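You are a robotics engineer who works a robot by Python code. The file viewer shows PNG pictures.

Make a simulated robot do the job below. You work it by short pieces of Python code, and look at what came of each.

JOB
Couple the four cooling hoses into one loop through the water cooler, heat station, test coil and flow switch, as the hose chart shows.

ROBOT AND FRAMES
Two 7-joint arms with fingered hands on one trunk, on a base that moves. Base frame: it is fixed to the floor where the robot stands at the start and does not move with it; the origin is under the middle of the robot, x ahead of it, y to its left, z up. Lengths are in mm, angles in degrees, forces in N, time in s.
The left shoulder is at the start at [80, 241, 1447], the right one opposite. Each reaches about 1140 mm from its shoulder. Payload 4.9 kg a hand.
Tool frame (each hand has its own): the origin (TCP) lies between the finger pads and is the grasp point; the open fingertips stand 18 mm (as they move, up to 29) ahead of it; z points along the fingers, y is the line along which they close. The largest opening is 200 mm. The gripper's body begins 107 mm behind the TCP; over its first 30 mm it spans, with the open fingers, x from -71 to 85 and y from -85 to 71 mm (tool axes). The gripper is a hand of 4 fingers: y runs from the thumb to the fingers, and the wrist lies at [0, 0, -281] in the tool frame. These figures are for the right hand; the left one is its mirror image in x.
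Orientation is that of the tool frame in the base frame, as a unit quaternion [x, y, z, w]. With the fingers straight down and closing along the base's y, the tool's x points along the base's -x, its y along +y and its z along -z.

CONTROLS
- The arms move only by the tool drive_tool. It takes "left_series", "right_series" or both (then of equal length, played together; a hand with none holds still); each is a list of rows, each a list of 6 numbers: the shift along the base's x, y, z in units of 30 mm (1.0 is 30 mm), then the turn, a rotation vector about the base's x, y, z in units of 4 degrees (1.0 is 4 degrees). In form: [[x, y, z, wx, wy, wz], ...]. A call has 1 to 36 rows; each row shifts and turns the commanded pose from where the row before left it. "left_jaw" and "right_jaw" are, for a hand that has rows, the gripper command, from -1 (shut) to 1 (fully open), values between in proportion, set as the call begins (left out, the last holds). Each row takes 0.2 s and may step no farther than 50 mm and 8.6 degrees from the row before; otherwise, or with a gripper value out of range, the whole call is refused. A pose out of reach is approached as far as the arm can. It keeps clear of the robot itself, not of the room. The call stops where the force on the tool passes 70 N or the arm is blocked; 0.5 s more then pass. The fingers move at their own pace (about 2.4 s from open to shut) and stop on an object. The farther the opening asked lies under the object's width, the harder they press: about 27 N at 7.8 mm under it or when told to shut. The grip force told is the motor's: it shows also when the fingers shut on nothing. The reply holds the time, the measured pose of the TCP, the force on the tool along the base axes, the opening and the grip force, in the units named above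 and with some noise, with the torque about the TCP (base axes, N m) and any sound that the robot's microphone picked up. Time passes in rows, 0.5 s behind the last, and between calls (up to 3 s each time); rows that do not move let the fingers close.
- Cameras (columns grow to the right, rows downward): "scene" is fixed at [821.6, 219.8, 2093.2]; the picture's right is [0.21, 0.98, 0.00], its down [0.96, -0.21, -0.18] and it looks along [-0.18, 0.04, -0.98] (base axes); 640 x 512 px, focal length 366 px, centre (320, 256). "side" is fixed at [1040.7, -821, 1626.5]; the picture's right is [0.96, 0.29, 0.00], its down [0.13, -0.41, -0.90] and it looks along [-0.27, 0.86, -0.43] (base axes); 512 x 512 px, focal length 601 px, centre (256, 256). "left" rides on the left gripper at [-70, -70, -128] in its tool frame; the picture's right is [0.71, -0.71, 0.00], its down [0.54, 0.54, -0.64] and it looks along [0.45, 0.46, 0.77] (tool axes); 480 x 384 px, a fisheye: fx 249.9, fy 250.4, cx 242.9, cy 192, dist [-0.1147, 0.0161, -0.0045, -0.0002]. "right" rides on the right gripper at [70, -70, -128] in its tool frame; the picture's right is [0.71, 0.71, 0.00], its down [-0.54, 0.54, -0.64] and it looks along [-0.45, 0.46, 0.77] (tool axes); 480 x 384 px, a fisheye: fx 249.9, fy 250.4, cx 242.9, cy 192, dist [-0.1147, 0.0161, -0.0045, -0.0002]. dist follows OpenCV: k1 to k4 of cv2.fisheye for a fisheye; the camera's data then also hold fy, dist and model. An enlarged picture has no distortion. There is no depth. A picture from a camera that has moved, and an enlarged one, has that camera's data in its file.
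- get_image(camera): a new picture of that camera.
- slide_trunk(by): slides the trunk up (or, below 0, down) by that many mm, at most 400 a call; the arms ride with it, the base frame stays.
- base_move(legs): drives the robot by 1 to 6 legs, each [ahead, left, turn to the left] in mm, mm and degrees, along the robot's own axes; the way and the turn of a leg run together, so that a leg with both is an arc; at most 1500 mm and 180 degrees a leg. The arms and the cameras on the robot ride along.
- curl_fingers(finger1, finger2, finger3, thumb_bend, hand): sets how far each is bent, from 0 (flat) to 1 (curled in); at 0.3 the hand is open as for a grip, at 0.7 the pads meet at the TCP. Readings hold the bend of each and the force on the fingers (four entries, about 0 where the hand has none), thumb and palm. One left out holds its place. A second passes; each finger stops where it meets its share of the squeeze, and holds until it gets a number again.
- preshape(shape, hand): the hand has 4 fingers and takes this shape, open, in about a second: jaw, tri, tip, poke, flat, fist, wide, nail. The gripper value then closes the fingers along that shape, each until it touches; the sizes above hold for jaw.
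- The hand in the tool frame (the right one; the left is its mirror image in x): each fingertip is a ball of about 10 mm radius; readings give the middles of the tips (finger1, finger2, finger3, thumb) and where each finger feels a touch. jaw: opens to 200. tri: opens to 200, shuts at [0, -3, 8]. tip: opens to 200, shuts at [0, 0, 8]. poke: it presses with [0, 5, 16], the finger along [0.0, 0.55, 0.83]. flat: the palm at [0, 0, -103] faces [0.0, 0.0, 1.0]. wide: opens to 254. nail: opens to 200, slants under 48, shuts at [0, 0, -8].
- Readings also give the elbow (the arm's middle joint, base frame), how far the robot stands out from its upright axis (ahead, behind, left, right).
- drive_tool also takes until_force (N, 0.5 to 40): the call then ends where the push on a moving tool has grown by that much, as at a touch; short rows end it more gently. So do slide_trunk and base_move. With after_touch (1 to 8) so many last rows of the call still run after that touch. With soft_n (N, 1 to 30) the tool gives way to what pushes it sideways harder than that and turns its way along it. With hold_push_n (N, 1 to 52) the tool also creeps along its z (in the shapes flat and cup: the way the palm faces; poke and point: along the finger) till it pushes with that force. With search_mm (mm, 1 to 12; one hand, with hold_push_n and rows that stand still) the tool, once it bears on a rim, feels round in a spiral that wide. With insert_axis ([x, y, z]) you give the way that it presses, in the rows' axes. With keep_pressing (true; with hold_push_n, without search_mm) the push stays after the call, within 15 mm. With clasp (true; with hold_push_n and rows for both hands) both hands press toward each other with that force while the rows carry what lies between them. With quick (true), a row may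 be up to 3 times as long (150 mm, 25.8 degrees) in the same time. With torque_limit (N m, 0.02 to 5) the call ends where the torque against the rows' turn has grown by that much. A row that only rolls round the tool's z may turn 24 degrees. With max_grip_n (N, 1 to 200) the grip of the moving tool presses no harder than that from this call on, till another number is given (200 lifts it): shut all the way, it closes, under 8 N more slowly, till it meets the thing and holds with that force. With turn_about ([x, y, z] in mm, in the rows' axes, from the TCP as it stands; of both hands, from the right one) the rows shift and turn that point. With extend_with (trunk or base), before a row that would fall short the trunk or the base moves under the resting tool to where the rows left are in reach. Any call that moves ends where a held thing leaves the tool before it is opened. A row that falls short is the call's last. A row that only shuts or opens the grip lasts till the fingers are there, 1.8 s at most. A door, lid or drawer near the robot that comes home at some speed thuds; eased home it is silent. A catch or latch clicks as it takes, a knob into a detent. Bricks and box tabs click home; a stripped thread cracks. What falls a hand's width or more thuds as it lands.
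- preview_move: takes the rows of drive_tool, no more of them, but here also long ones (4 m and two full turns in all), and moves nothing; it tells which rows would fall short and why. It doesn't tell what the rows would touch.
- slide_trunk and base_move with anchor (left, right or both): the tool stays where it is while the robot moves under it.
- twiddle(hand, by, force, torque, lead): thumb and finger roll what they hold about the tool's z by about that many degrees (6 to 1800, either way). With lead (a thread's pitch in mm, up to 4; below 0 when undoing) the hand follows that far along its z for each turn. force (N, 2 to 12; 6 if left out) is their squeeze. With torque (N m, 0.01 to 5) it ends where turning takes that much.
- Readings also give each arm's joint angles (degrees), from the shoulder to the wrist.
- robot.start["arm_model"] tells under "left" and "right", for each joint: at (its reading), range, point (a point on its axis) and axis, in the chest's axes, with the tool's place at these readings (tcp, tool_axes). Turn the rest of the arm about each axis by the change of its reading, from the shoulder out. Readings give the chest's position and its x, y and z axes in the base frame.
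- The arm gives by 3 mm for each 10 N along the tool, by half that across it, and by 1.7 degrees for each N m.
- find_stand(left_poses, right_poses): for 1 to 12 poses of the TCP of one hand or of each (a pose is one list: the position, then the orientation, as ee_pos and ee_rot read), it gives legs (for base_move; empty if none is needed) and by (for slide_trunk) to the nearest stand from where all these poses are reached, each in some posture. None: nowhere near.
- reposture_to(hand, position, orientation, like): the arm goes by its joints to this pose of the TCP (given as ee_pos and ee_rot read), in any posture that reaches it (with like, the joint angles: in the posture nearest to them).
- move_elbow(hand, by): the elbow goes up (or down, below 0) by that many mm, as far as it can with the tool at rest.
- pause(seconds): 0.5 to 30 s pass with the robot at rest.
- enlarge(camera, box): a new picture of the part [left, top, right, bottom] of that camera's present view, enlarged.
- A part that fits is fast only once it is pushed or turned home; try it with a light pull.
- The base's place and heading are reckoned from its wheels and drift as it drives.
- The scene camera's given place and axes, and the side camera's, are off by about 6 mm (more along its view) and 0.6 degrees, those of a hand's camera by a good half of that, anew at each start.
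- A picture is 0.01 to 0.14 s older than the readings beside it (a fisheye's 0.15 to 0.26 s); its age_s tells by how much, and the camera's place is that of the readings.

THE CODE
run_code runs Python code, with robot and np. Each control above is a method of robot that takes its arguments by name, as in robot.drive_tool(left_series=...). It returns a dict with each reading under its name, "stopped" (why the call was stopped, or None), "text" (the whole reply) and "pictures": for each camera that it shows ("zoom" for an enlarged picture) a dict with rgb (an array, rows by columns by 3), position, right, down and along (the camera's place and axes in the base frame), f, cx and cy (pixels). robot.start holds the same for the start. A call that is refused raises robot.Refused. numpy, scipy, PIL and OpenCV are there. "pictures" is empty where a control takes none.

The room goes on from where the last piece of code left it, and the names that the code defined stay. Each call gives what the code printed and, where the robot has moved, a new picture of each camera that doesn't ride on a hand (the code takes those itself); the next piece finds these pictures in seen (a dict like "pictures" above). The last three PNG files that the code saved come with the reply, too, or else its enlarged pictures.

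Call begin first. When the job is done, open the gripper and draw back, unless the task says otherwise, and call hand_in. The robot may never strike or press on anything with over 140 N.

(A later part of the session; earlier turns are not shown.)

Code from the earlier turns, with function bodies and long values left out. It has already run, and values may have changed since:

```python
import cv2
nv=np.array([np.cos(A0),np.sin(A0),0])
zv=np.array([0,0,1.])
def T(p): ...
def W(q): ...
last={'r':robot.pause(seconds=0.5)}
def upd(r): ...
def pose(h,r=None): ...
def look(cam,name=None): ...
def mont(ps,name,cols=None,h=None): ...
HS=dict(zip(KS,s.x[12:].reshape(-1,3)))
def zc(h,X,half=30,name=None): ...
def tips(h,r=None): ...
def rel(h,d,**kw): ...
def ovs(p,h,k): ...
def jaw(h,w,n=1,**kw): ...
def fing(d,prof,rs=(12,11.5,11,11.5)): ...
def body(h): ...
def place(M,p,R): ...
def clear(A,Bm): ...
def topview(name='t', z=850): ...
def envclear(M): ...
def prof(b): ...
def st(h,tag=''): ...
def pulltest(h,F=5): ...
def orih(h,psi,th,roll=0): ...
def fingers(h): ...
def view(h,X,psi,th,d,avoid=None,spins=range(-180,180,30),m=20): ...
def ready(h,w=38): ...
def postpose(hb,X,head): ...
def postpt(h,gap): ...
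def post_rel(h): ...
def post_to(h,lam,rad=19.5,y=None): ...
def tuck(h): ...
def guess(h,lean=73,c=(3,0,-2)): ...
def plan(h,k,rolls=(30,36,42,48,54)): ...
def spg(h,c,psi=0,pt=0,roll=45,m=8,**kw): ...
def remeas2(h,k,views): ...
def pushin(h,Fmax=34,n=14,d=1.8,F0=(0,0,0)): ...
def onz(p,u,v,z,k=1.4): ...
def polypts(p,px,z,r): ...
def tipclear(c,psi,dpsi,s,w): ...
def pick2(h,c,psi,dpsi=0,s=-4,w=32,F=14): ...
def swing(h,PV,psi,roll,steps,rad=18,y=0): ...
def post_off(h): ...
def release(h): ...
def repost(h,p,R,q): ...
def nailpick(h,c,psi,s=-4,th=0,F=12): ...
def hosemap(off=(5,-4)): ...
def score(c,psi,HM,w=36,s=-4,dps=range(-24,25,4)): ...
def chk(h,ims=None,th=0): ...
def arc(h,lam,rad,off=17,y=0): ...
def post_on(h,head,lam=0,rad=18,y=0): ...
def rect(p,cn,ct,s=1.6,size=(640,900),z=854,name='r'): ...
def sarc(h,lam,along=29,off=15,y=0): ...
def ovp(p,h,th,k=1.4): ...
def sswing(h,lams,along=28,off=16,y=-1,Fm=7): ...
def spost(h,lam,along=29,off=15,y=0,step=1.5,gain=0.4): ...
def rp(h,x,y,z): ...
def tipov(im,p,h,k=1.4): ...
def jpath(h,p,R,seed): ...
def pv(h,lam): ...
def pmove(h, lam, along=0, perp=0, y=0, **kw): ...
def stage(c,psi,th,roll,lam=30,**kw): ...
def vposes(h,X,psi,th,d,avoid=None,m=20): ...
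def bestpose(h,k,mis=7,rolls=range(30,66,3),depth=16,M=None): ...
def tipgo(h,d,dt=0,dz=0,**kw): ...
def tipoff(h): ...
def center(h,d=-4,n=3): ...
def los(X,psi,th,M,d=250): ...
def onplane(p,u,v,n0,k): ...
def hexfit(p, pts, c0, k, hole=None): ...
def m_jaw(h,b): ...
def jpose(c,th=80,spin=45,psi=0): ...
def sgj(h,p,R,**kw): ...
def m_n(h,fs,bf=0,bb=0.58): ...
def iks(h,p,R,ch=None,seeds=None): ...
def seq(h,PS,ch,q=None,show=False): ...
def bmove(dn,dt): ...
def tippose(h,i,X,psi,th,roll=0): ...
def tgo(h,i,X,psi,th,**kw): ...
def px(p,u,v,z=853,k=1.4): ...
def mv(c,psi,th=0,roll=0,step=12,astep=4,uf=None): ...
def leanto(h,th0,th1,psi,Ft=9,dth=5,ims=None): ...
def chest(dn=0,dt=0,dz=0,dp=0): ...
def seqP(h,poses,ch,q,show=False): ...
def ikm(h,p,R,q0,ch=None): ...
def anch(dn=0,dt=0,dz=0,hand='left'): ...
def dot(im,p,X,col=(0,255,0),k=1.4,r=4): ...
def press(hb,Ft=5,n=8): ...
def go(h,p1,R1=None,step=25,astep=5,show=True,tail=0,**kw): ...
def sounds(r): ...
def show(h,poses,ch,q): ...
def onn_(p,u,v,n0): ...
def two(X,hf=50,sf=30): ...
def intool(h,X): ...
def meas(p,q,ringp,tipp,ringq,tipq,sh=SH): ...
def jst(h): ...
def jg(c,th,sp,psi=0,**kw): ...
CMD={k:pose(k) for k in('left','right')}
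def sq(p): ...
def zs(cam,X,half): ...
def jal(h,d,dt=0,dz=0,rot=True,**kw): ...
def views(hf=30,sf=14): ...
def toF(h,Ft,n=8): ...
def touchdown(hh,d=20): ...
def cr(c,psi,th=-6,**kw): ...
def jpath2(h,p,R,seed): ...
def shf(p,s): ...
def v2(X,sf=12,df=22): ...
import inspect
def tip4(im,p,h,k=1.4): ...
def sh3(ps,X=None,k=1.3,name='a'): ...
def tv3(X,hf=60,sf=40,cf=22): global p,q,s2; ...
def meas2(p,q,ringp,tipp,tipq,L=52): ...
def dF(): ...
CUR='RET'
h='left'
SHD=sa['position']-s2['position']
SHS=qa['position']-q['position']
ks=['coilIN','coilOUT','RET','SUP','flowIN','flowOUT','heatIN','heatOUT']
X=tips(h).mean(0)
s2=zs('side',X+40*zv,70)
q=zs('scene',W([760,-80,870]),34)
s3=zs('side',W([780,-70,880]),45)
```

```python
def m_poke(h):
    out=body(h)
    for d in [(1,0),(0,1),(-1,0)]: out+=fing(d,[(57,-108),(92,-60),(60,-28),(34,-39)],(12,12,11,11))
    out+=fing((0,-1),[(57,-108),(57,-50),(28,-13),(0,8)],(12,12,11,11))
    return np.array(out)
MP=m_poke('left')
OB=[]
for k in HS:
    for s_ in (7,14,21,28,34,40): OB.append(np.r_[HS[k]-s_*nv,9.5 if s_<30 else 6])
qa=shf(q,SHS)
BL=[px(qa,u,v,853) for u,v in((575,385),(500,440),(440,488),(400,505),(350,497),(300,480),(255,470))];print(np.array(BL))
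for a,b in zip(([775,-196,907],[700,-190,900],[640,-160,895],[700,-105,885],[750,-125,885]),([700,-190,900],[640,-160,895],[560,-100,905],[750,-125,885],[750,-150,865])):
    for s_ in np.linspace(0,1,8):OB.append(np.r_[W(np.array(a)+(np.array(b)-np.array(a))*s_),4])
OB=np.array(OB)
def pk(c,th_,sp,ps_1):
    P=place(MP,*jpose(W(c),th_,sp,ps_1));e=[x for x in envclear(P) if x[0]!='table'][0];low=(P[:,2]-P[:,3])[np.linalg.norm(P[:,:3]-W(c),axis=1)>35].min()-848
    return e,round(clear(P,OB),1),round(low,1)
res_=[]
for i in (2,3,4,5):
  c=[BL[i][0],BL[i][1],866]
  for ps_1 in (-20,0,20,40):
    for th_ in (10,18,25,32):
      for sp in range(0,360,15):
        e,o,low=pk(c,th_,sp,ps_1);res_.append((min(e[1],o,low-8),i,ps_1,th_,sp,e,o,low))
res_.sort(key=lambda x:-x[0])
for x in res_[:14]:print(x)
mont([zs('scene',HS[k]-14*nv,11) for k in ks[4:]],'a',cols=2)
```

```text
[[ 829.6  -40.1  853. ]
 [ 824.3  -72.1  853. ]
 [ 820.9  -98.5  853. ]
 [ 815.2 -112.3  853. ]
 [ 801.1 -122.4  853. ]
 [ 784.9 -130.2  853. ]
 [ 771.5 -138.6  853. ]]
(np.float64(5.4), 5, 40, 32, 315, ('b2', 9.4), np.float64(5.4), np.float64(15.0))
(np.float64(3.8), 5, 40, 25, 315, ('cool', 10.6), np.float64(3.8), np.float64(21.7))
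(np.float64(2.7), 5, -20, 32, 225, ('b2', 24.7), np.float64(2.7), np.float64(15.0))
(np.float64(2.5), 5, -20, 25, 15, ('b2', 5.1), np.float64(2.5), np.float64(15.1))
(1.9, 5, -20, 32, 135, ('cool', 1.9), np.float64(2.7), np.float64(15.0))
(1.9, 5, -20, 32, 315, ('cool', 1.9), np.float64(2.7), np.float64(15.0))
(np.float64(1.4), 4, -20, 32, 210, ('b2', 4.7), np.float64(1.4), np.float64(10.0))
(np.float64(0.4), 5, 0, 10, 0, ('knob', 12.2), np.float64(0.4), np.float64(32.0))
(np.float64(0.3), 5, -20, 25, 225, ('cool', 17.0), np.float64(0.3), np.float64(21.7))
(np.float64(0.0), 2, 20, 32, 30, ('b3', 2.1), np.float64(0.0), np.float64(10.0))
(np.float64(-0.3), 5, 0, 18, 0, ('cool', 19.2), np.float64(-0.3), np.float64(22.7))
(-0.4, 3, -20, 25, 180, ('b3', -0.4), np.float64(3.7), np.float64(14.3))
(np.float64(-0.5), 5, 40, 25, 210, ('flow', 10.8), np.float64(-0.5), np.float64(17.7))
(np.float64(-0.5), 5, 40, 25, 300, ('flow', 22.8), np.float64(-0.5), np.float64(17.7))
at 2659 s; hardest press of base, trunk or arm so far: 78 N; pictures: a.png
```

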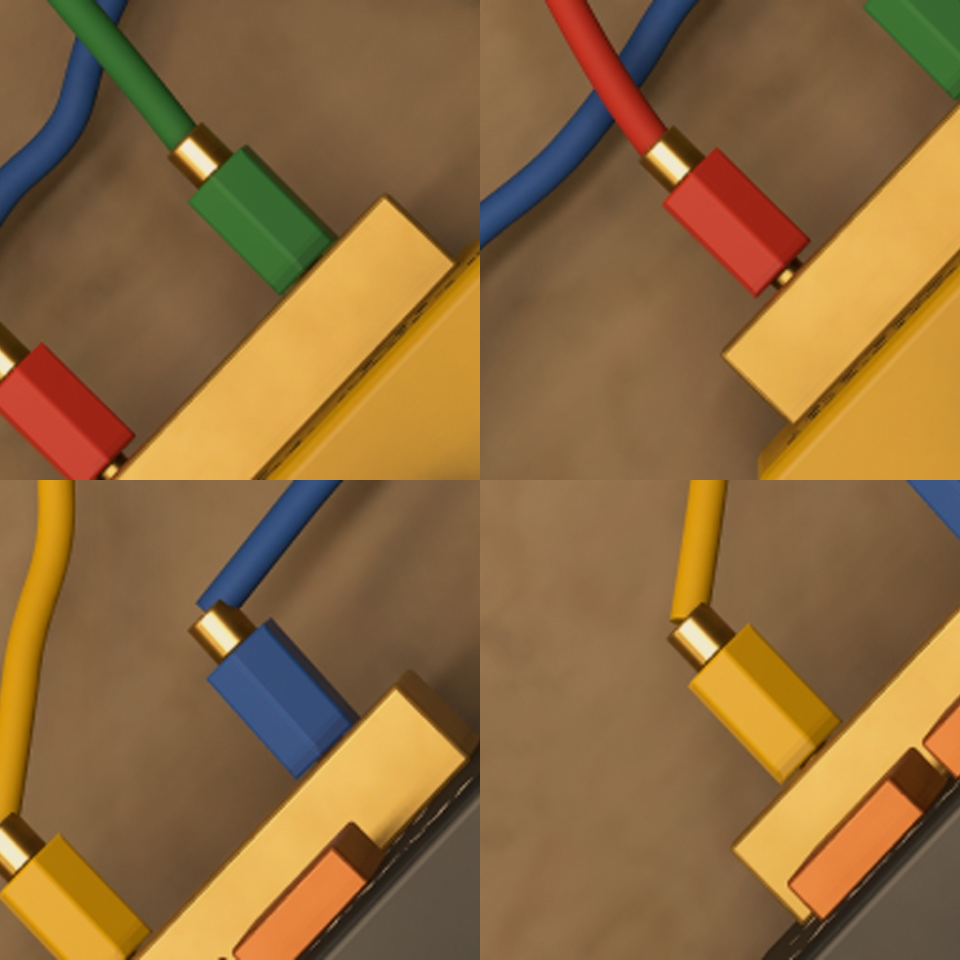

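```python
OBp=OB[:48]
OBg=OB[48:64]
def pk(c,th_,sp,ps_1):
    P=place(MP,*jpose(W(c),th_,sp,ps_1));e=[x for x in envclear(P) if x[0]!='table'][0];low=(P[:,2]-P[:,3])[np.linalg.norm(P[:,:3]-W(c),axis=1)>35].min()-848
    return e,round(float(clear(P,OBp)),1),round(float(clear(P,OBg)),1),round(float(low),1)
for path in ([[823,-125,860],[800,-105,860],[770,-85,860]],[[816,-131,860],[795,-108,860],[770,-85,860]]):
  res_=[]
  for ps_1 in (-30,-15,0,15,30):
    for th_ in (20,26,32,38):
      for sp in range(0,360,15):
        L=[pk(c,th_,sp,ps_1) for c in path];res_.append((min(min(e[1],o,g+8,low-4) for e,o,g,low in L),ps_1,th_,sp,L[0],L[1]))
  res_.sort(key=lambda x:-x[0])
  for x in res_[:6]:print(x)
  print()
```

```text
(-1.5, 15, 38, 315, (('b2', -1.0), 20.7, -9.5, 3.2), (('b3', 15.2), 17.7, -4.9, 3.2))
(-2.1, 30, 32, 300, (('cool', 1.3), 6.3, 13.3, 4.0), (('cool', 15.8), -2.1, -5.2, 4.0))
(-3.1, 15, 38, 105, (('flow', 9.1), 0.9, 5.9, 0.9), (('cool', 8.3), 0.2, -7.4, 0.9))
(-3.9, 30, 32, 120, (('flow', -3.9), 6.3, 13.3, 6.0), (('cool', 8.6), -2.1, -5.2, 6.0))
(-3.9, 30, 32, 210, (('flow', -3.9), 6.3, 13.3, 4.0), (('cool', 8.6), -2.1, -5.2, 4.0))
(-4.8, 15, 32, 315, (('flow', -4.8), 16.1, -5.9, 9.0), (('cool', 7.4), 15.5, -5.8, 9.0))

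(-1.1999999999999993, 30, 32, 300, (('flow', 1.5), 2.2, 17.2, 4.0), (('cool', 21.6), 3.5, -2.2, 4.0))
(-1.4, 0, 38, 315, (('b2', -1.4), 11.7, -6.5, 3.2), (('b3', 9.9), 21.0, 7.9, 3.2))
(-1.4000000000000004, 15, 32, 300, (('flow', 0.3), 9.1, 8.0, 4.0), (('cool', 21.9), 8.5, -9.4, 4.0))
(-1.6, 15, 32, 105, (('flow', 6.0), -0.4, 12.6, 7.6), (('cool', 8.2), -1.6, -7.3, 7.6))
(-2.9, 30, 38, 315, (('b2', -2.9), 12.4, 8.0, 3.2), (('b2', 18.9), 24.0, -6.9, 3.2))
(-3.1, 15, 38, 105, (('flow', 4.3), 3.7, 12.2, 0.9), (('cool', 13.8), 4.2, -5.8, 0.9))
at 2659 s; hardest press of base, trunk or arm so far: 78 N; pictures: none, as the robot has not moved
```

```python
from scipy.optimize import minimize
def f(x,c):
    e,o,g,low=pk(c,*x);return -min(e[1],o,g+6,low)
for c in ([816,-130,860],[810,-133,860],[803,-137,860],[822,-123,860]):
    best_=[]
    for x0 in ([32,300,15],[32,300,30],[32,105,15],[36,315,5],[28,285,20]):
        s_=minimize(f,x0,args=(c,),method='Nelder-Mead',options=dict(xatol=1,fatol=0.2,initial_simplex=np.array(x0)+np.r_[[np.zeros(3)],np.diag([4,10,10.])]));best_.append((round(-s_.fun,1),s_.x.round()))
    best_.sort(key=lambda x:-x[0]);x=best_[0][1];print(c,best_[:3],pk(c,*x),envclear(place(MP,*jpose(W(c),*x))))
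ql=np.array(last['r']['left_joint angles'])
show('left',[jpose(W(c_),a1,a2,a3) for c_,a1,a2,a3 in(([620,-60,1060],28,250,10),([760,-130,1000],32,300,15),([812,-132,860],32,300,15),([680,-60,860],25,300,15))],chest(),ql)
```

```text
[816, -130, 860] [(np.float64(4.4), array([ 31., 296.,  23.])), (np.float64(3.6), array([ 35., 108.,  20.])), (np.float64(3.5), array([ 34., 305.,  10.]))] (('flow', 4.4), 4.9, 13.3, 4.1) [('table', 0.0), ('flow', 4.4), ('cool', 6.4)]
[810, -133, 860] [(np.float64(4.7), array([ 30., 295.,  15.])), (np.float64(4.6), array([ 31., 300.,  14.])), (np.float64(4.4), array([ 31., 299.,  12.]))] (('flow', 4.6), 5.6, 9.2, 5.0) [('table', 0.0), ('flow', 4.6), ('cool', 5.6)]
[803, -137, 860] [(np.float64(6.2), array([ 29., 296.,  13.])), (np.float64(6.2), array([ 29., 294.,  10.])), (np.float64(5.7), array([ 30., 300.,  21.]))] (('b2', 6.2), 6.4, 7.4, 6.3) [('table', 0.0), ('b2', 6.2), ('cool', 7.7)]
[822, -123, 860] [(np.float64(4.6), array([ 36., 112.,  26.])), (np.float64(3.9), array([ 32., 299.,  32.])), (np.float64(3.7), array([ 32., 297.,  29.]))] (('flow', 5.1), 4.5, 10.4, 5.4) [('table', 0.0), ('flow', 5.1), ('b2', 6.3)]
[ 616.  -61. 1067.] [  45.   97. -105.  104.   65.  -66.  -81.] 0.0 [ 248.  235. 1431.]
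[ 756. -131. 1007.] [  23.   93. -114.   73.   66.  -58. -131.] 0.0 [ 325.   92. 1391.]
[ 808. -133.  867.] [  12.   78. -115.   44.   67.  -47. -142.] 0.0 [ 330.    3. 1277.]
[677. -61. 867.] [  32.   85. -119.   79.   62.  -53. -130.] 0.0 [ 297.  154. 1325.]
at 2659 s; hardest press of base, trunk or arm so far: 78 N; pictures: none, as the robot has not moved
```

```python
AN=(31,296,22);C0=np.array([816,-130,860.]);zt=T(jpose(W(C0),*AN)[1][:,2])
for d in (120,90,60,45,30,15,0):print(d,pk(C0-d*zt,*AN),pk(C0+[0,0,d],*AN))
jg([620,-60,1060],28,250,10,step=20)
jg(C0-150*zt,*AN,step=15)
jg(C0-55*zt,*AN,step=8,tail=3,until_force=5)
X=W(C0);p=zc(h,X,70);q=zs('scene',X,22);s2=zs('side',X+20*zv,40)
mont([dot(tip4(cv2.resize(z_['rgb'],None,fx=1.3,fy=1.3),z_,h,1.3),z_,X,k=1.3) for z_ in (p,shf(q,SHS),shf(s2,SHD))],'a')
```

```text
120 (('flow', 60.5), 57.1, 55.9, 106.9) (('flow', 26.4), 69.8, 78.2, 124.1)
90 (('flow', 41.4), 39.4, 37.4, 81.2) (('flow', 15.8), 39.9, 49.6, 94.1)
60 (('flow', 22.6), 9.7, 10.0, 55.5) (('cool', 7.0), 9.9, 23.1, 64.1)
45 (('flow', 15.9), -4.5, -2.9, 42.7) (('flow', 4.1), -5.0, 12.7, 49.1)
30 (('flow', 10.0), -15.0, -7.1, 29.8) (('flow', 4.1), -18.3, 6.4, 34.1)
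15 (('flow', 5.7), -6.8, 3.9, 16.9) (('flow', 4.1), -8.1, 7.7, 19.1)
0 (('flow', 4.1), 4.8, 12.7, 4.1) (('flow', 4.1), 4.8, 12.7, 4.1)
left t 2662.0 pinch [ 595.11  -69.45 1077.55] err [-1.32  1.1   3.84] 0.3 F [-0.5   0.33  0.1 ] elb [ 244.  244. 1434.] q [  45.   98. -104.  105.   65.  -67.  -80.]
[0.1, 0.1, 0.0, 0.0, 0.0, 0.0] [[-34.3, 0.3, -38.9], [0.5, 34.1, -39.3], [34.3, 0.7, -38.8], [0.5, -0.2, 7.7]] ext [-0.5   0.33  0.1 ]
left t 2665.0 pinch [ 718.41 -162.19 1002.6 ] err [ 0.3  -0.12  1.57] 0.2 F [0.71 0.73 0.2 ] elb [ 334.   71. 1386.] q [  20.   94. -114.   74.   67.  -64. -117.]
[0.0, 0.0, 0.0, 0.0, 0.0, 0.0] [[-34.3, 0.3, -38.9], [0.5, 34.1, -39.3], [34.3, 0.7, -38.8], [0.5, -0.2, 7.7]] ext [0.71 0.73 0.2 ]
left t 2669.6 pinch [ 761.68 -144.37  918.98] err [-1.79 -0.65 -0.6 ] 0.2 F [ 0.38  0.59 -0.3 ] elb [ 339.   34. 1318.] q [  15.   86. -116.   58.   66.  -56. -124.]
[0.0, 0.0, 0.0, 0.0, 0.1, 0.1] [[-34.3, 0.3, -38.9], [0.5, 34.1, -39.3], [34.3, 0.7, -38.8], [0.5, -0.2, 7.7]] ext [ 0.23 -0.18 -0.14]
at 2670 s; hardest press of base, trunk or arm so far: 78 N; pictures: scene, side, a.png
```

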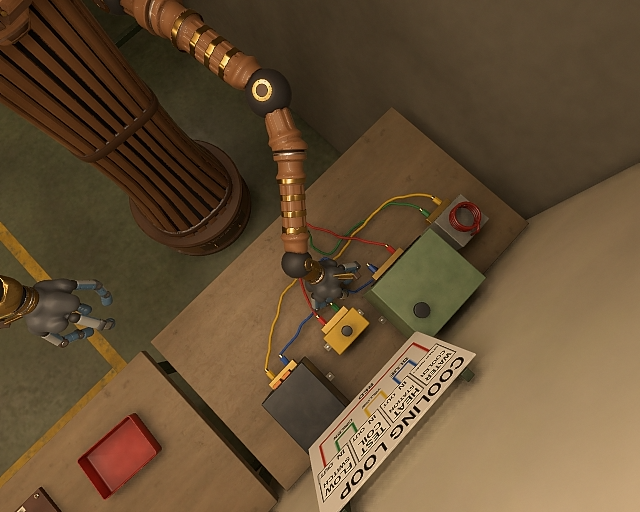

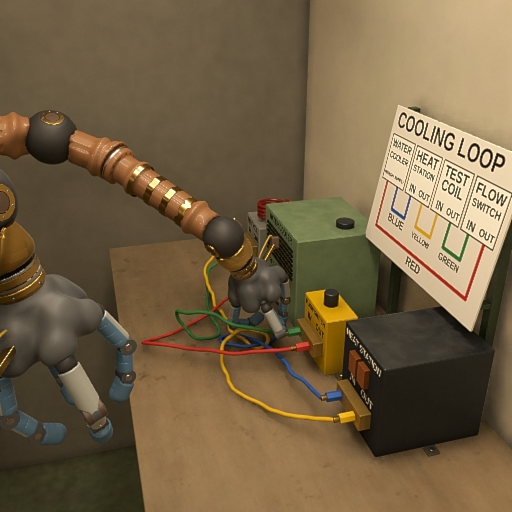

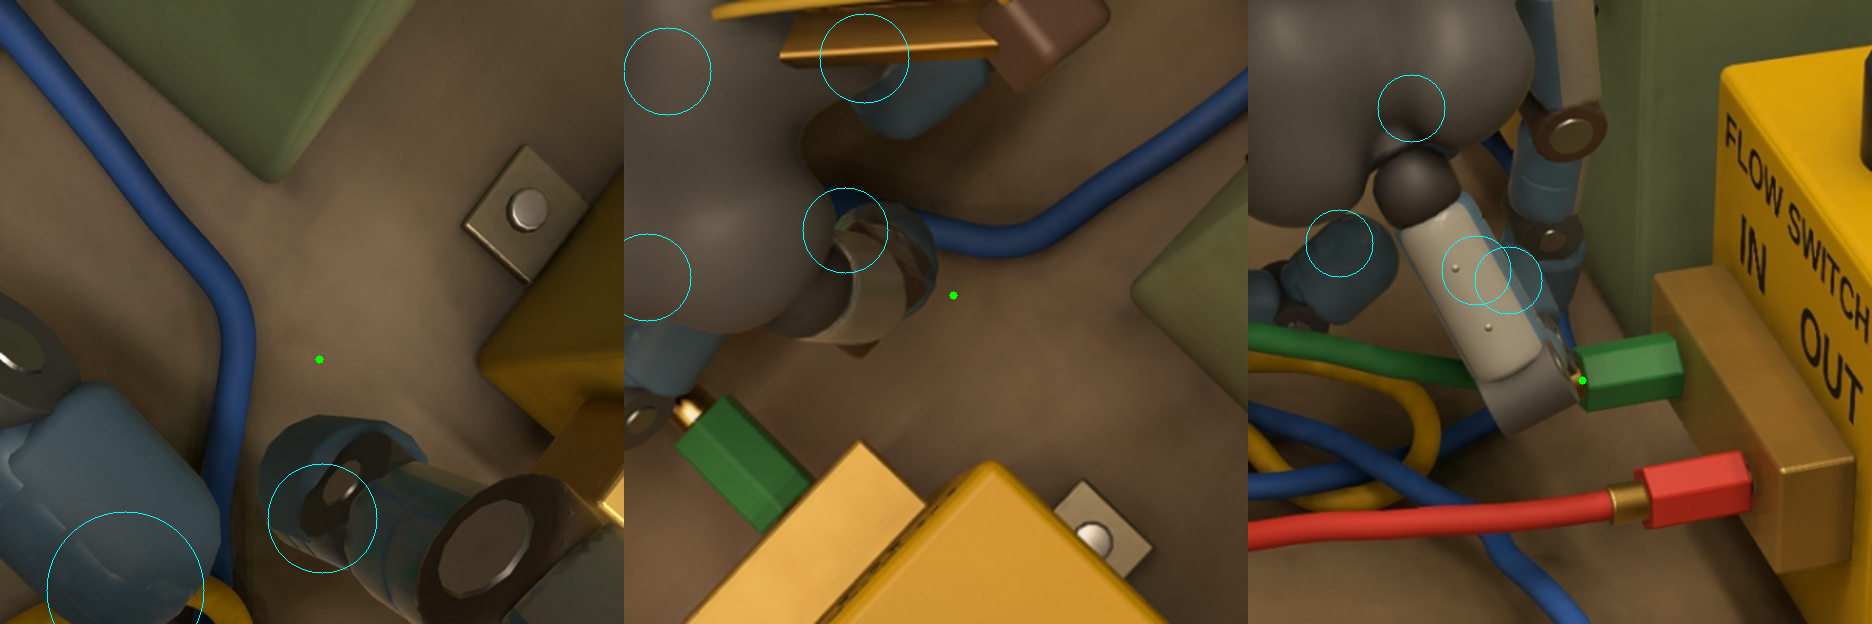

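```python
jg(C0-110*zt,*AN,step=10)
def f2(x,c):
    v=[]
    for d in (0,12,24,36,50):
        e,o,g,low=pk(np.array(c)+[-0.2*d,0,d],*x);v.append(min(e[1],o,g+6,low))
    return -min(v)
out=[]
for c in ([822,-123,860],[816,-130,860],[803,-137,860],[826,-112,860],[812,-114,866]):
    grid_=sorted([(f2((th_,sp,ps_1),c),th_,sp,ps_1) for th_ in (5,15,25,35) for sp in range(0,360,20) for ps_1 in (-40,-15,10,35)])[:3]
    b=[]
    for g_ in grid_:
        x0=np.array(g_[1:],float);s_=minimize(f2,x0,args=(c,),method='Nelder-Mead',options=dict(xatol=1,fatol=0.2,maxfev=80,initial_simplex=x0+np.r_[[np.zeros(3)],np.diag([4,8,8.])]));b.append((round(-s_.fun,1),s_.x.round()))
    print(c,b)
```

```text
left t 2671.1 pinch [ 735.52 -155.31  966.46] err [-1.69 -0.95 -0.25] 0.2 F [-0.19 -0.47 -0.2 ] elb [ 335.   56. 1359.] q [  18.   90. -115.   68.   65.  -61. -120.]
[0.1, 0.1, 0.1, 0.1, 0.0, 0.0] [[-34.3, 0.3, -38.9], [0.5, 34.1, -39.3], [34.3, 0.7, -38.8], [0.5, -0.2, 7.7]] ext [-0.19 -0.47 -0.2 ]
[822, -123, 860] [(np.float64(-3.3), array([ 35., 320.,  14.])), (np.float64(-0.3), array([ 28., 166., -31.])), (np.float64(0.2), array([31., 18.,  2.]))]
[816, -130, 860] [(np.float64(3.5), array([ 30., 160., -40.])), (np.float64(4.5), array([ 27., 170., -36.])), (np.float64(-1.3), array([ 24.,   0., -12.]))]
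[803, -137, 860] [(np.float64(1.5), array([ 26.,  -1., -15.])), (np.float64(7.8), array([ 28., 153., -51.])), (np.float64(2.7), array([ 33., 213., -27.]))]
[826, -112, 860] [(np.float64(1.4), array([33., 25., 14.])), (np.float64(0.1), array([ 32., 201., -10.])), (np.float64(-1.7), array([ 33., 185., -14.]))]
[812, -114, 866] [(np.float64(6.6), array([28., 20.,  7.])), (np.float64(8.0), array([ 35., 215., -11.])), (np.float64(7.1), array([33., 23.,  9.]))]
at 2671 s; hardest press of base, trunk or arm so far: 78 N; pictures: scene, side
```

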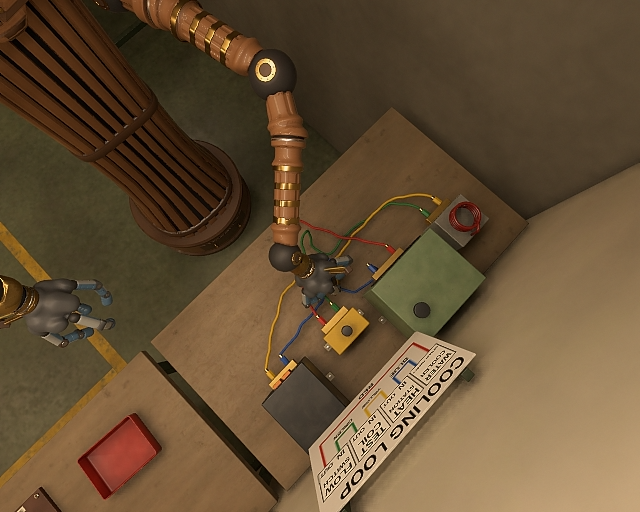

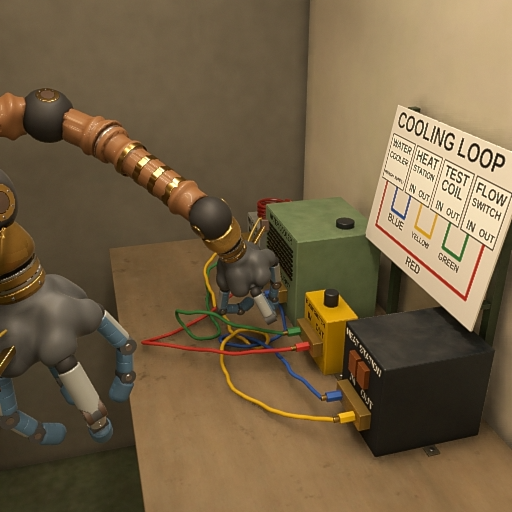

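```python
AN=(28,160,-44);C0=np.array([812,-132,860.])
for d in (120,90,60,45,30,15,0):print(d,pk(C0+[-0.2*d,0,d],*AN))
for c_,th_ in(([798,-120,860],26),([785,-110,860],22),([750,-90,860],14),([715,-70,860],8),([690,-60,860],5)):print(c_,pk(c_,th_,160,-44))
jg([680,-130,1040],28,270,0,step=15)
jg([690,-120,1040],28,200,-25,step=15)
jg([750,-125,1000],*AN,step=12)
jg(C0+[-12,0,60],*AN,step=8,tail=3,until_force=5)
X=W(C0);p=zc(h,X,70);q=zs('scene',X,22);s2=zs('side',X+20*zv,40)
mont([dot(tip4(cv2.resize(z_['rgb'],None,fx=1.3,fy=1.3),z_,h,1.3),z_,X,k=1.3) for z_ in (p,shf(q,SHS),shf(s2,SHD))],'a')
```

```text
120 (('cool', 23.9), 77.1, 82.9, 126.3)
90 (('cool', 19.0), 57.0, 64.4, 96.3)
60 (('flow', 12.0), 45.2, 44.6, 66.3)
45 (('flow', 11.5), 31.5, 30.9, 51.3)
30 (('b3', 10.5), 19.2, 18.6, 36.3)
15 (('b3', 6.6), 10.0, 9.8, 21.3)
0 (('b3', 4.1), 5.9, 1.6, 6.3)
[798, -120, 860] (('b3', 6.9), 5.9, 11.0, 8.6)
[785, -110, 860] (('cool', 7.2), 0.4, 16.5, 13.3)
[750, -90, 860] (('cool', 12.1), 1.4, 25.7, 22.3)
[715, -70, 860] (('cool', 35.4), 31.9, 26.6, 20.5)
[690, -60, 860] (('cool', 57.5), 53.5, 24.4, 28.1)
left t 2674.2 pinch [ 653.16 -127.93 1052.59] err [-0.73  2.64 -0.56] 0.3 F [ 1.2  -0.54 -0.2 ] elb [ 289.  179. 1421.] q [  36.   97. -108.   93.   69.  -58. -111.]
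[0.1, 0.0, 0.0, 0.0, 0.0, 0.0] [[-34.3, 0.3, -38.9], [0.5, 34.1, -39.3], [34.3, 0.7, -38.8], [0.5, -0.2, 7.7]] ext [ 1.2  -0.54 -0.2 ]
left t 2676.8 pinch [ 667.43 -125.14 1057.78] err [-1.43  2.79 -0.76] 0.3 F [ 0.39 -0.13 -0.2 ] elb [ 261.  225. 1366.] q [ 42.  89. -99.  90.  75. -55. -80.]
[0.1, 0.0, 0.1, 0.1, 0.0, 0.1] [[-34.3, 0.3, -38.9], [0.5, 34.1, -39.3], [34.3, 0.7, -38.8], [0.5, -0.2, 7.7]] ext [ 0.39 -0.13 -0.2 ]
left t 2678.8 pinch [ 732.7  -132.53 1022.69] err [-2.25 -0.16 -1.26] 0.2 F [ 0.45 -0.77  0.7 ] elb [ 289.  177. 1311.] q [ 35.  82. -94.  69.  88. -56. -80.]
[0.0, 0.0, 0.0, 0.1, 0.1, 0.1] [[-34.3, 0.3, -38.9], [0.5, 34.1, -39.3], [34.3, 0.7, -38.8], [0.5, -0.2, 7.7]] ext [ 0.45 -0.77  0.7 ]
left t 2683.9 pinch [ 781.29 -137.42  942.96] err [-3.65  1.98 -0.96] 0.3 F [ 0.64  0.06 -0.7 ] elb [ 309.   98. 1265.] q [ 25.  75. -91.  47.  90. -53. -94.]
[0.1, 0.0, 0.1, 0.0, 0.0, 0.1] [[-34.3, 0.3, -38.9], [0.5, 34.1, -39.3], [34.3, 0.7, -38.8], [0.5, -0.2, 7.7]] ext [ 0.13 -0.25  0.04]
at 2684 s; hardest press of base, trunk or arm so far: 78 N; pictures: scene, side, a.png
```

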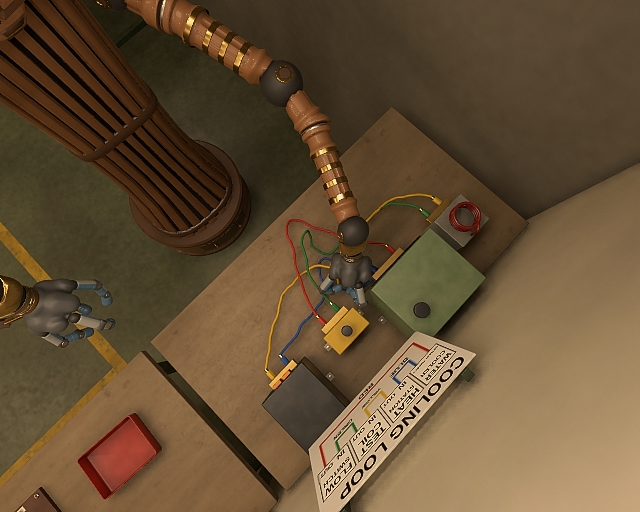

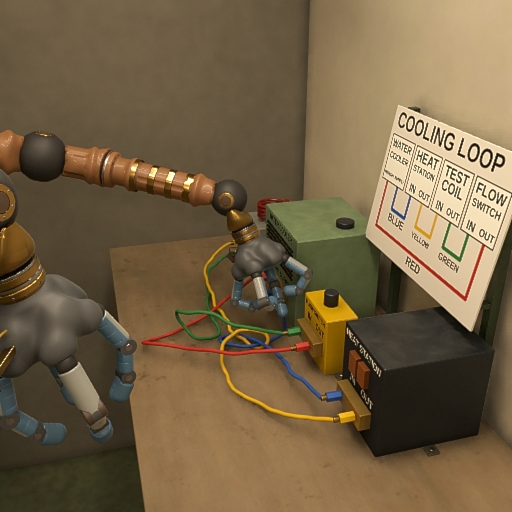

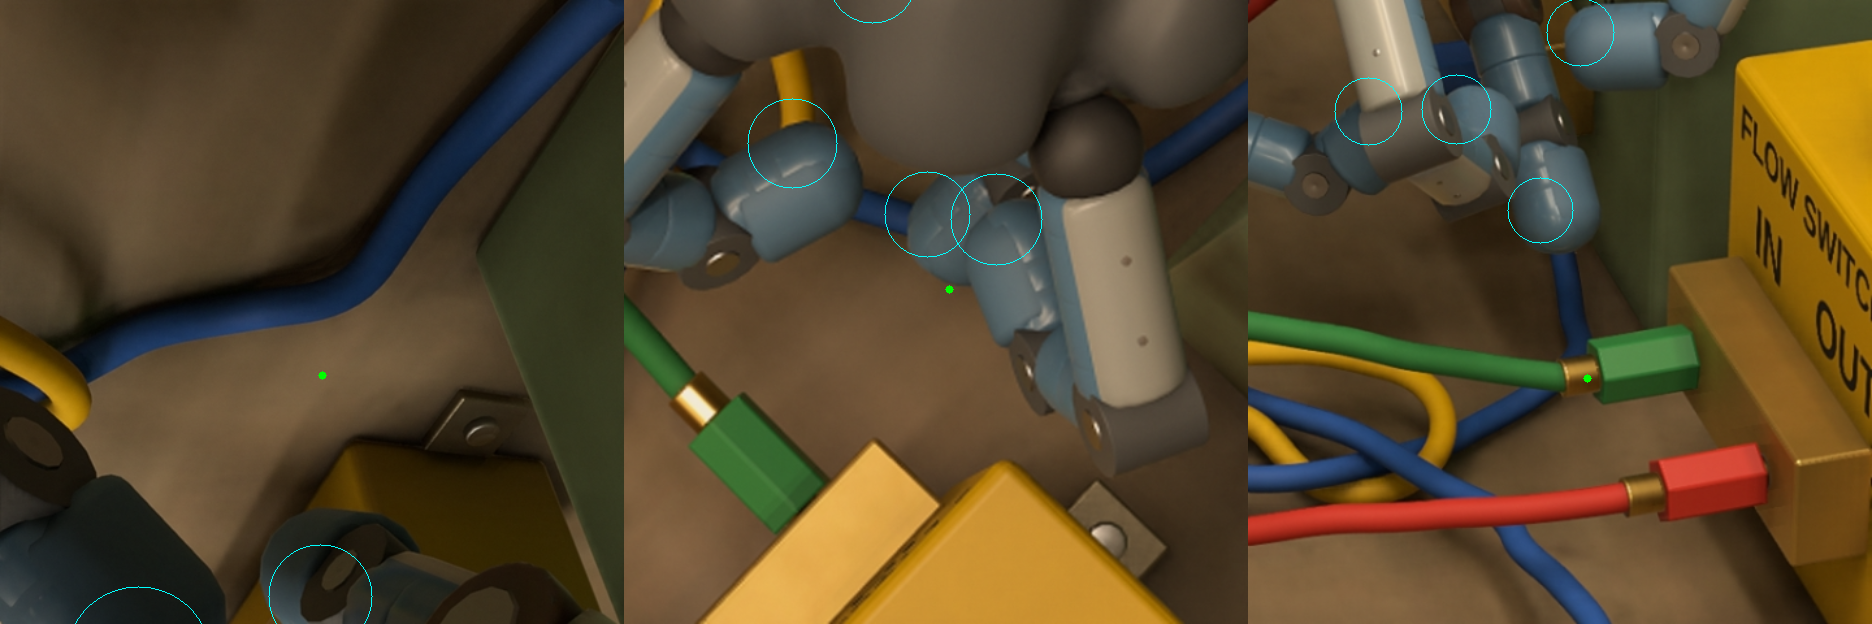

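```python
r=jg(C0+[-1,-1,15],*AN,step=4,tail=1,until_force=4)
if not r['stopped']: r=jg(C0+[0,-1,-1],*AN,step=1.5,tail=2,until_force=3.5)
upd(robot.pause(seconds=0.6));jst(h);print('thumb',T(tips(h)[3]))
WP=[];x0=np.array(AN,float)
for c_ in([798,-120,862],[783,-107,862],[765,-95,862],[745,-85,862],[715,-70,862],[688,-55,862]):
    def f3(x):
        e,o,g,low=pk(c_,*x);return -min(e[1],o,g+6,low,12)+0.08*np.linalg.norm(x-x0)+0.15*max(0,x[0]-(5+(c_[0]-700)*0.2))
    s_=minimize(f3,x0,method='Nelder-Mead',options=dict(xatol=1,fatol=0.2,maxfev=80,initial_simplex=x0+np.r_[[np.zeros(3)],np.diag([-4,8,8.])]));x0=s_.x.round();WP.append((c_,x0));print(c_,x0,pk(c_,*x0))
X=W(C0);p=zc(h,X,70);s2=zs('side',X+20*zv,40);mont([p,s2],'a')
```

```text
left t 2687.3 pinch [ 792.57 -139.5   898.66] err [-3.36  0.9  -0.26] 0.3 F [-0.52 -0.26  0.3 ] elb [ 311.   55. 1239.] q [  19.   71.  -87.   36.   92.  -51. -102.]
[0.1, 0.1, 0.0, 0.1, 0.0, 0.0] [[-34.3, 0.3, -38.9], [0.5, 34.1, -39.3], [34.3, 0.7, -38.8], [0.5, -0.2, 7.7]] ext [-0.52 -0.26  0.3 ]
  >> ["stopped in row 11 (left hand): the force on the tool changed by as much as was asked; the commanded pose now lies on the row's line, as far along as the tool got"]
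left t 2690.0 pinch [ 793.9  -139.4   886.73] err [-2.4   1.54  4.14] 0.3 F [-0.62  0.52  2.6 ] elb [ 314.   37. 1234.] q [  17.   70.  -86.   31.   92.  -51. -105.]
[0.1, 0.1, 0.0, 0.0, 2.6, 0.1] [[-34.3, 0.3, -38.9], [0.5, 34.1, -39.3], [34.3, 0.7, -38.8], [-0.5, 1.2, 8.2]] ext [-0.62  0.52  2.6 ]
[0.0, 0.0, 0.1, 0.0, 3.0, 0.1] [[-34.3, 0.3, -38.9], [0.5, 34.1, -39.3], [34.3, 0.7, -38.8], [-0.8, 0.2, 8.3]] ext [-0.54 -0.23  2.84]
thumb [ 807.69 -132.32  862.85]
[798, -120, 862] [ 23. 165. -36.] (('b3', 10.9), 11.2, 5.3, 13.5)
[783, -107, 862] [ 11. 178. -28.] (('cool', 10.0), 9.7, 8.6, 26.9)
[765, -95, 862] [ 10. 198. -51.] (('b3', 11.9), 21.7, 27.9, 28.5)
[745, -85, 862] [ 10. 198. -51.] (('b3', 20.4), 16.6, 34.4, 28.5)
[715, -70, 862] [  8. 198. -52.] (('b3', 46.5), 14.1, 42.7, 25.0)
[688, -55, 862] [  3. 198. -52.] (('b3', 70.3), 27.1, 46.4, 24.4)
at 2691 s; hardest press of base, trunk or arm so far: 78 N; pictures: scene, side, a.png
```

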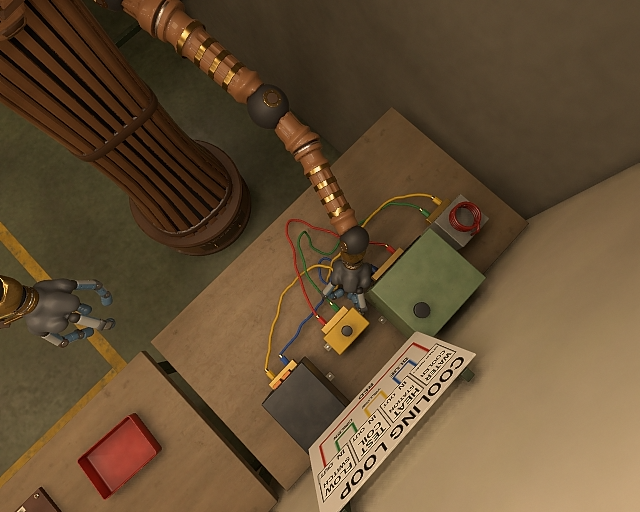

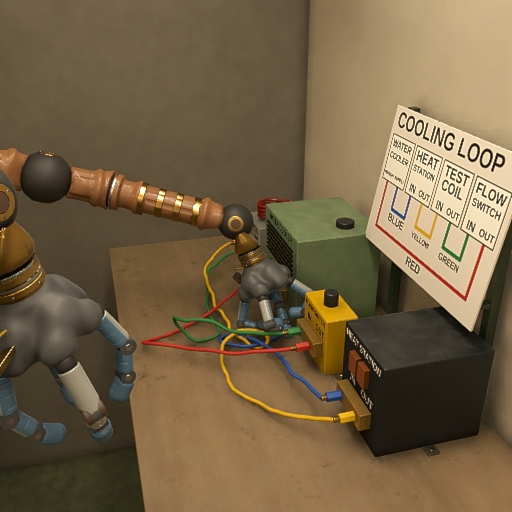

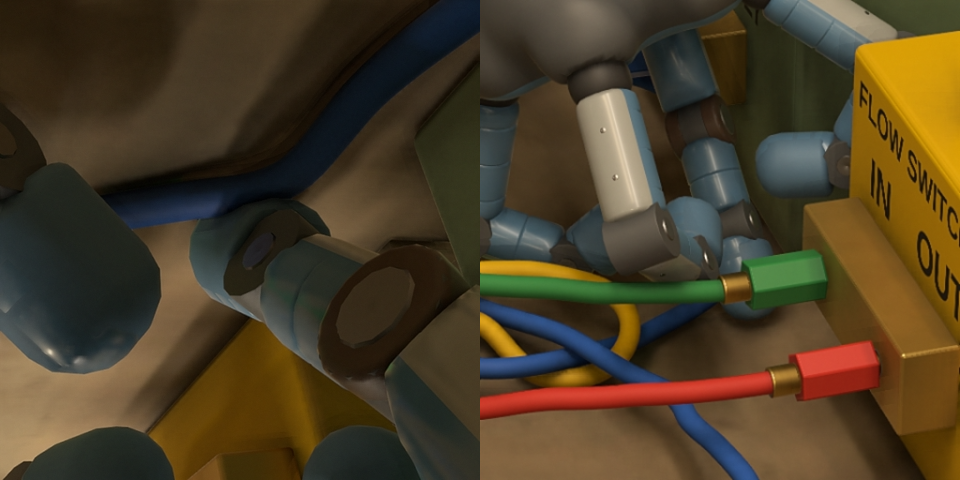

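```python
for c_,x in WP[:4]:
    r=jg([c_[0],c_[1],861],*x,step=3,astep=2,until_force=6);print('   thumb',T(tips(h)[3]))
    if r['stopped']:break
X=tips(h)[3];p=zc(h,X,110);s2=zs('side',X+W([30,30,20]),55);q=zs('scene',X+W([20,20,0]),34);mont([p,s2,q],'a')
```

```text
left t 2692.5 pinch [ 781.23 -132.51  886.96] err [-2.63 -2.04  1.74] 0.4 F [ 0.74 -1.79  5.1 ] elb [ 316.   58. 1242.] q [ 20.  72. -91.  38.  86. -53. -92.]
[0.1, 0.0, 0.1, 0.0, 4.1, 0.1] [[-34.3, 0.3, -38.9], [0.5, 34.1, -39.3], [34.3, 0.7, -38.8], [-0.3, 0.8, 6.7]] ext [ 0.74 -1.79  5.1 ]
   thumb [ 794.41 -122.42  863.92]
left t 2694.6 pinch [ 775.56 -125.22  885.2 ] err [ 4.28 -4.91  0.05] 2.1 F [ 1.78 -2.59  4.8 ] elb [ 329.  -56. 1259.] q [   4.   74.  -89.   12.   91.  -63. -108.]
[0.1, 0.1, 0.0, 0.0, 4.3, 0.1] [[-34.3, 0.3, -38.9], [0.5, 34.1, -39.3], [34.3, 0.7, -38.8], [-0.3, 0.8, 6.7]] ext [ 1.78 -2.59  4.8 ]
   thumb [ 786.59 -112.54  862.31]
  >> ["stopped in row 8 (left hand): the force on the tool changed by as much as was asked; the commanded pose now lies on the row's line, as far along as the tool got"]
left t 2696.7 pinch [ 767.16 -116.82  885.85] err [ 15.34 -11.63   2.02] 32.5 F [-0.8   2.07  2.2 ] elb [ 329.  -23. 1259.] q [   9.   74.  -89.   19.   91.  -64. -117.]
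[0.0, 0.0, 2.6, 0.1, 2.9, 0.1] [[-34.3, 0.3, -38.9], [0.5, 34.1, -39.3], [34.3, 0.7, -38.8], [-0.3, -1.0, 9.1]] ext [-0.8   2.07  2.2 ]
   thumb [ 781.35 -105.83  861.94]
at 2697 s; hardest press of base, trunk or arm so far: 78 N; pictures: scene, side, a.png
```

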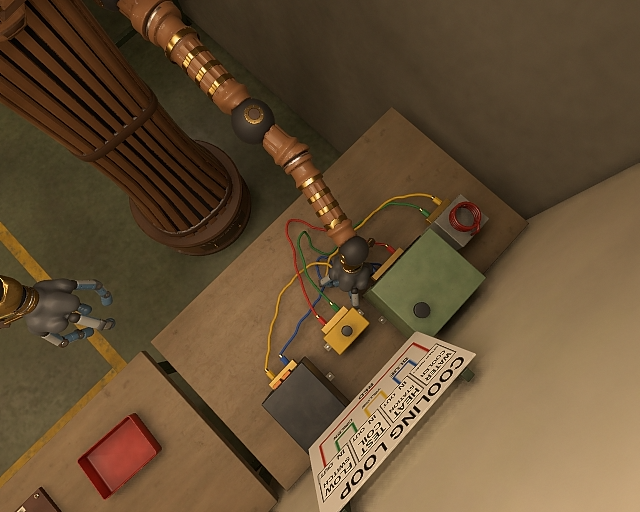

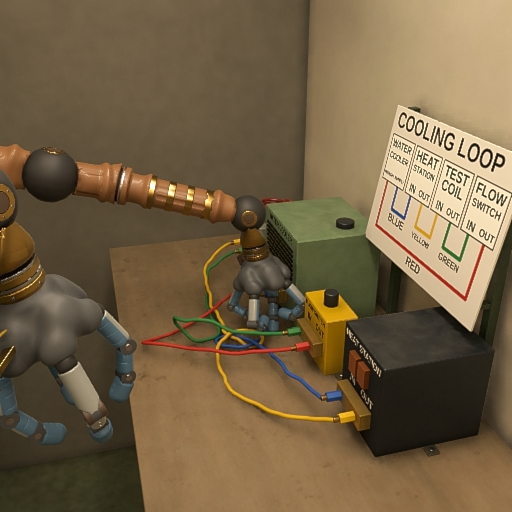

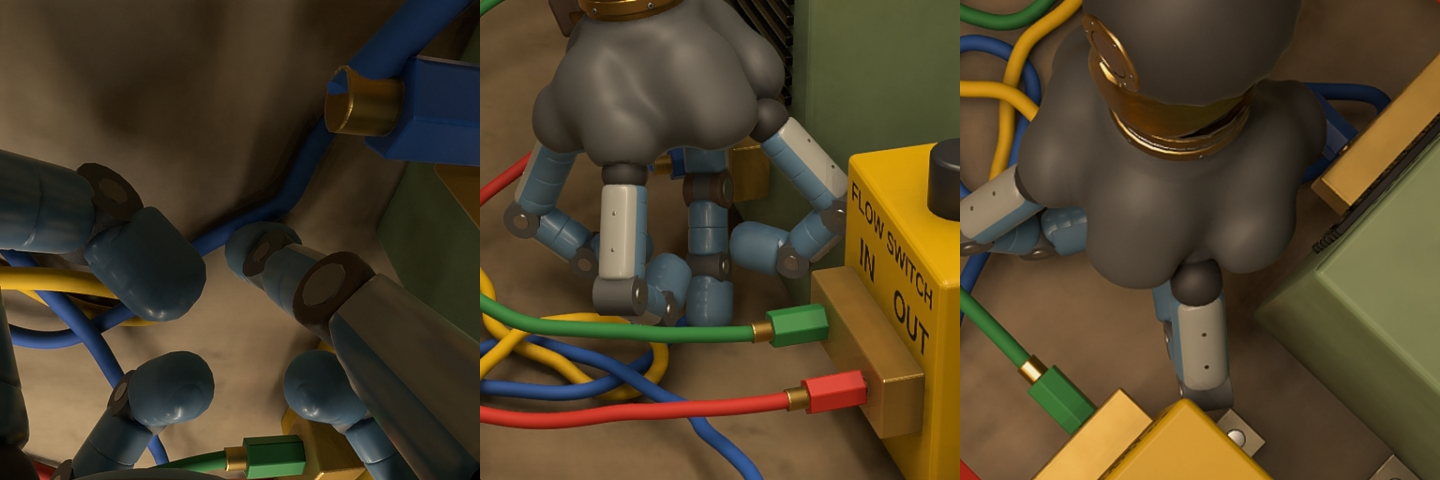

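```python
CMD[h]=pose(h)
def thumbto(c,**kw):
    p_,R_=CMD[h];p1=W(c)-R_@np.array([0,0,8.]);P=place(MP,p1,R_);print(envclear(P)[1:],round(float(clear(P,OBp)),1))
    r=go(h,p1,R_,**{'step':3,'show':False,'tail':1,**kw});print('thumb',T(tips(h)[3]),'F',T(r[h+'_ft_force']),r[h+'_finger forces']);return r
for c_ in ([762,-99,861],[738,-87,861],[712,-72,861],[690,-55,861]):
    r=thumbto(c_,until_force=6)
    if r['stopped']:break
X=tips(h)[3];p=zc(h,X+W([40,30,0]),130);s2=zs('side',X+W([50,30,20]),55);q=zs('scene',X+W([50,20,0]),34);mont([p,s2,q],'a')
```

```text
[('flow', 17.2), ('b3', 23.8)] 5.0
thumb [760.02 -99.43 862.09] F [ 1.62 -1.17  3.3 ] [0.0, 0.0, 0.0, 0.0, 3.4, 0.0]
[('cool', 39.2), ('b2', 41.9)] 6.2
thumb [737.   -89.01 863.19] F [ 2.82 -1.35  4.2 ] [0.1, 0.0, 0.1, 0.1, 4.4, 0.1]
[('cool', 56.2), ('b2', 67.2)] 28.0
thumb [710.34 -72.19 862.59] F [ 2.91 -1.77  4.4 ] [0.0, 0.0, 0.0, 0.0, 3.7, 0.1]
[('cool', 76.1), ('b3', 80.5)] 52.6
thumb [689.35 -55.34 861.79] F [ 1.97 -2.47  5.7 ] [0.1, 0.0, 0.1, 0.0, 5.7, 0.0]
at 2707 s; hardest press of base, trunk or arm so far: 78 N; pictures: scene, side, a.png
```

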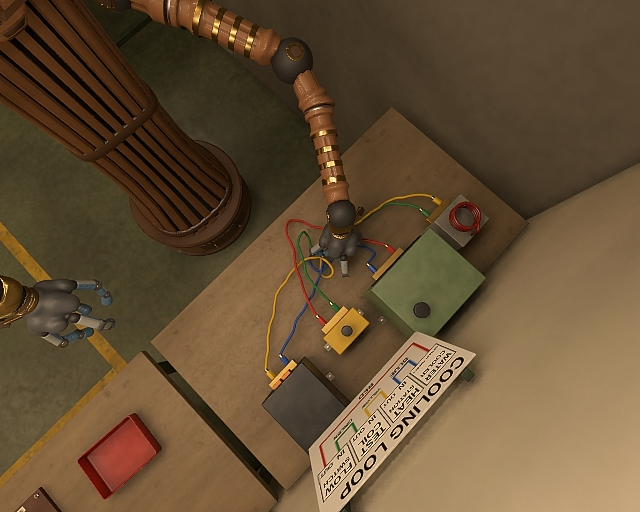

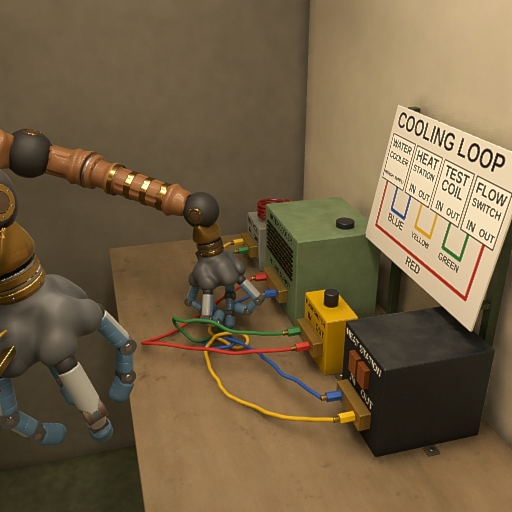

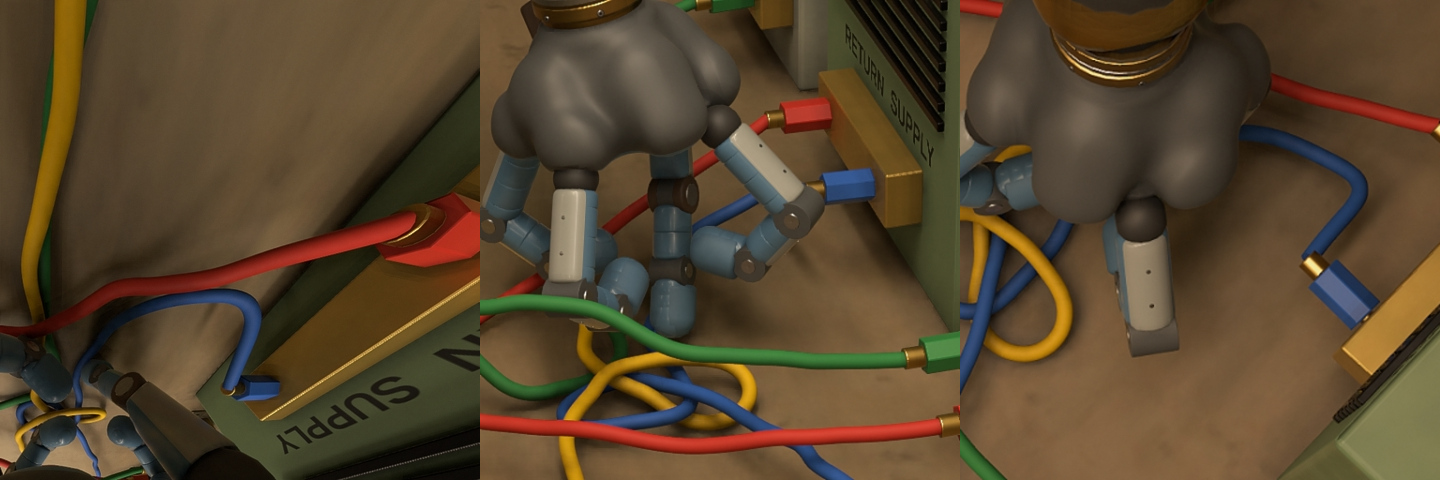

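```python
r=thumbto([660,-66,862],until_force=4)
CMD[h]=pose(h);rel(h,[4,0,25],step=3);r=rel(h,[0,0,110],step=8,until_force=5)
jg([520,-20,1100],25,180,-20,step=20)
topview('t');s2=zs('side',W([720,-100,900]),100);mont([cv2.resize(s2['rgb'],(900,900))],'b')
mont([zs('scene',HS[k]-14*nv,11) for k in ks],'a',cols=4) if False else None
ims=[cv2.resize(zs('scene',HS[k]-14*nv,11)['rgb'],(400,400)) for k in ks];mont(ims,'a',cols=4)
```

```text
[('cool', 106.6), ('b2', 109.9)] 79.9
  >> ["stopped in row 3 (left hand): the force on the tool changed by as much as was asked; the commanded pose now lies on the row's line, as far along as the tool got"]
thumb [683.54 -55.26 862.99] F [0.38 0.59 3.6 ] [0.0, 0.0, 0.0, 0.0, 4.1, 0.0]
left t 2710.6 pinch [676.26 -67.19 909.8 ] err [ 2.87 -1.36 -1.3 ] 0.0 F [-0.75  0.13 -0.3 ] elb [ 280.  172. 1267.] q [ 36.  76. -98.  66.  81. -65. -94.]
left t 2715.5 pinch [ 675.12  -67.64 1019.4 ] err [ 1.74 -1.82 -1.7 ] 0.0 F [ 0.47 -0.19 -0.2 ] elb [ 282.  192. 1324.] q [ 38.  84. -94.  72.  86. -72. -90.]
left t 2718.4 pinch [ 506.54  -33.33 1120.11] err [ 1.43 -0.54 -1.55] 0.3 F [0.44 0.31 0.2 ] elb [ 139.  341. 1364.] q [ 64.  88. -91. 119.  72. -70. -52.]
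[0.1, 0.1, 0.0, 0.0, 0.0, 0.0] [[-34.3, 0.3, -38.9], [0.5, 34.1, -39.3], [34.7, 0.2, -38.8], [0.5, 0.1, 7.9]] ext [0.44 0.31 0.2 ]
at 2718 s; hardest press of base, trunk or arm so far: 78 N; pictures: scene, side, t.png, b.png, a.png
```

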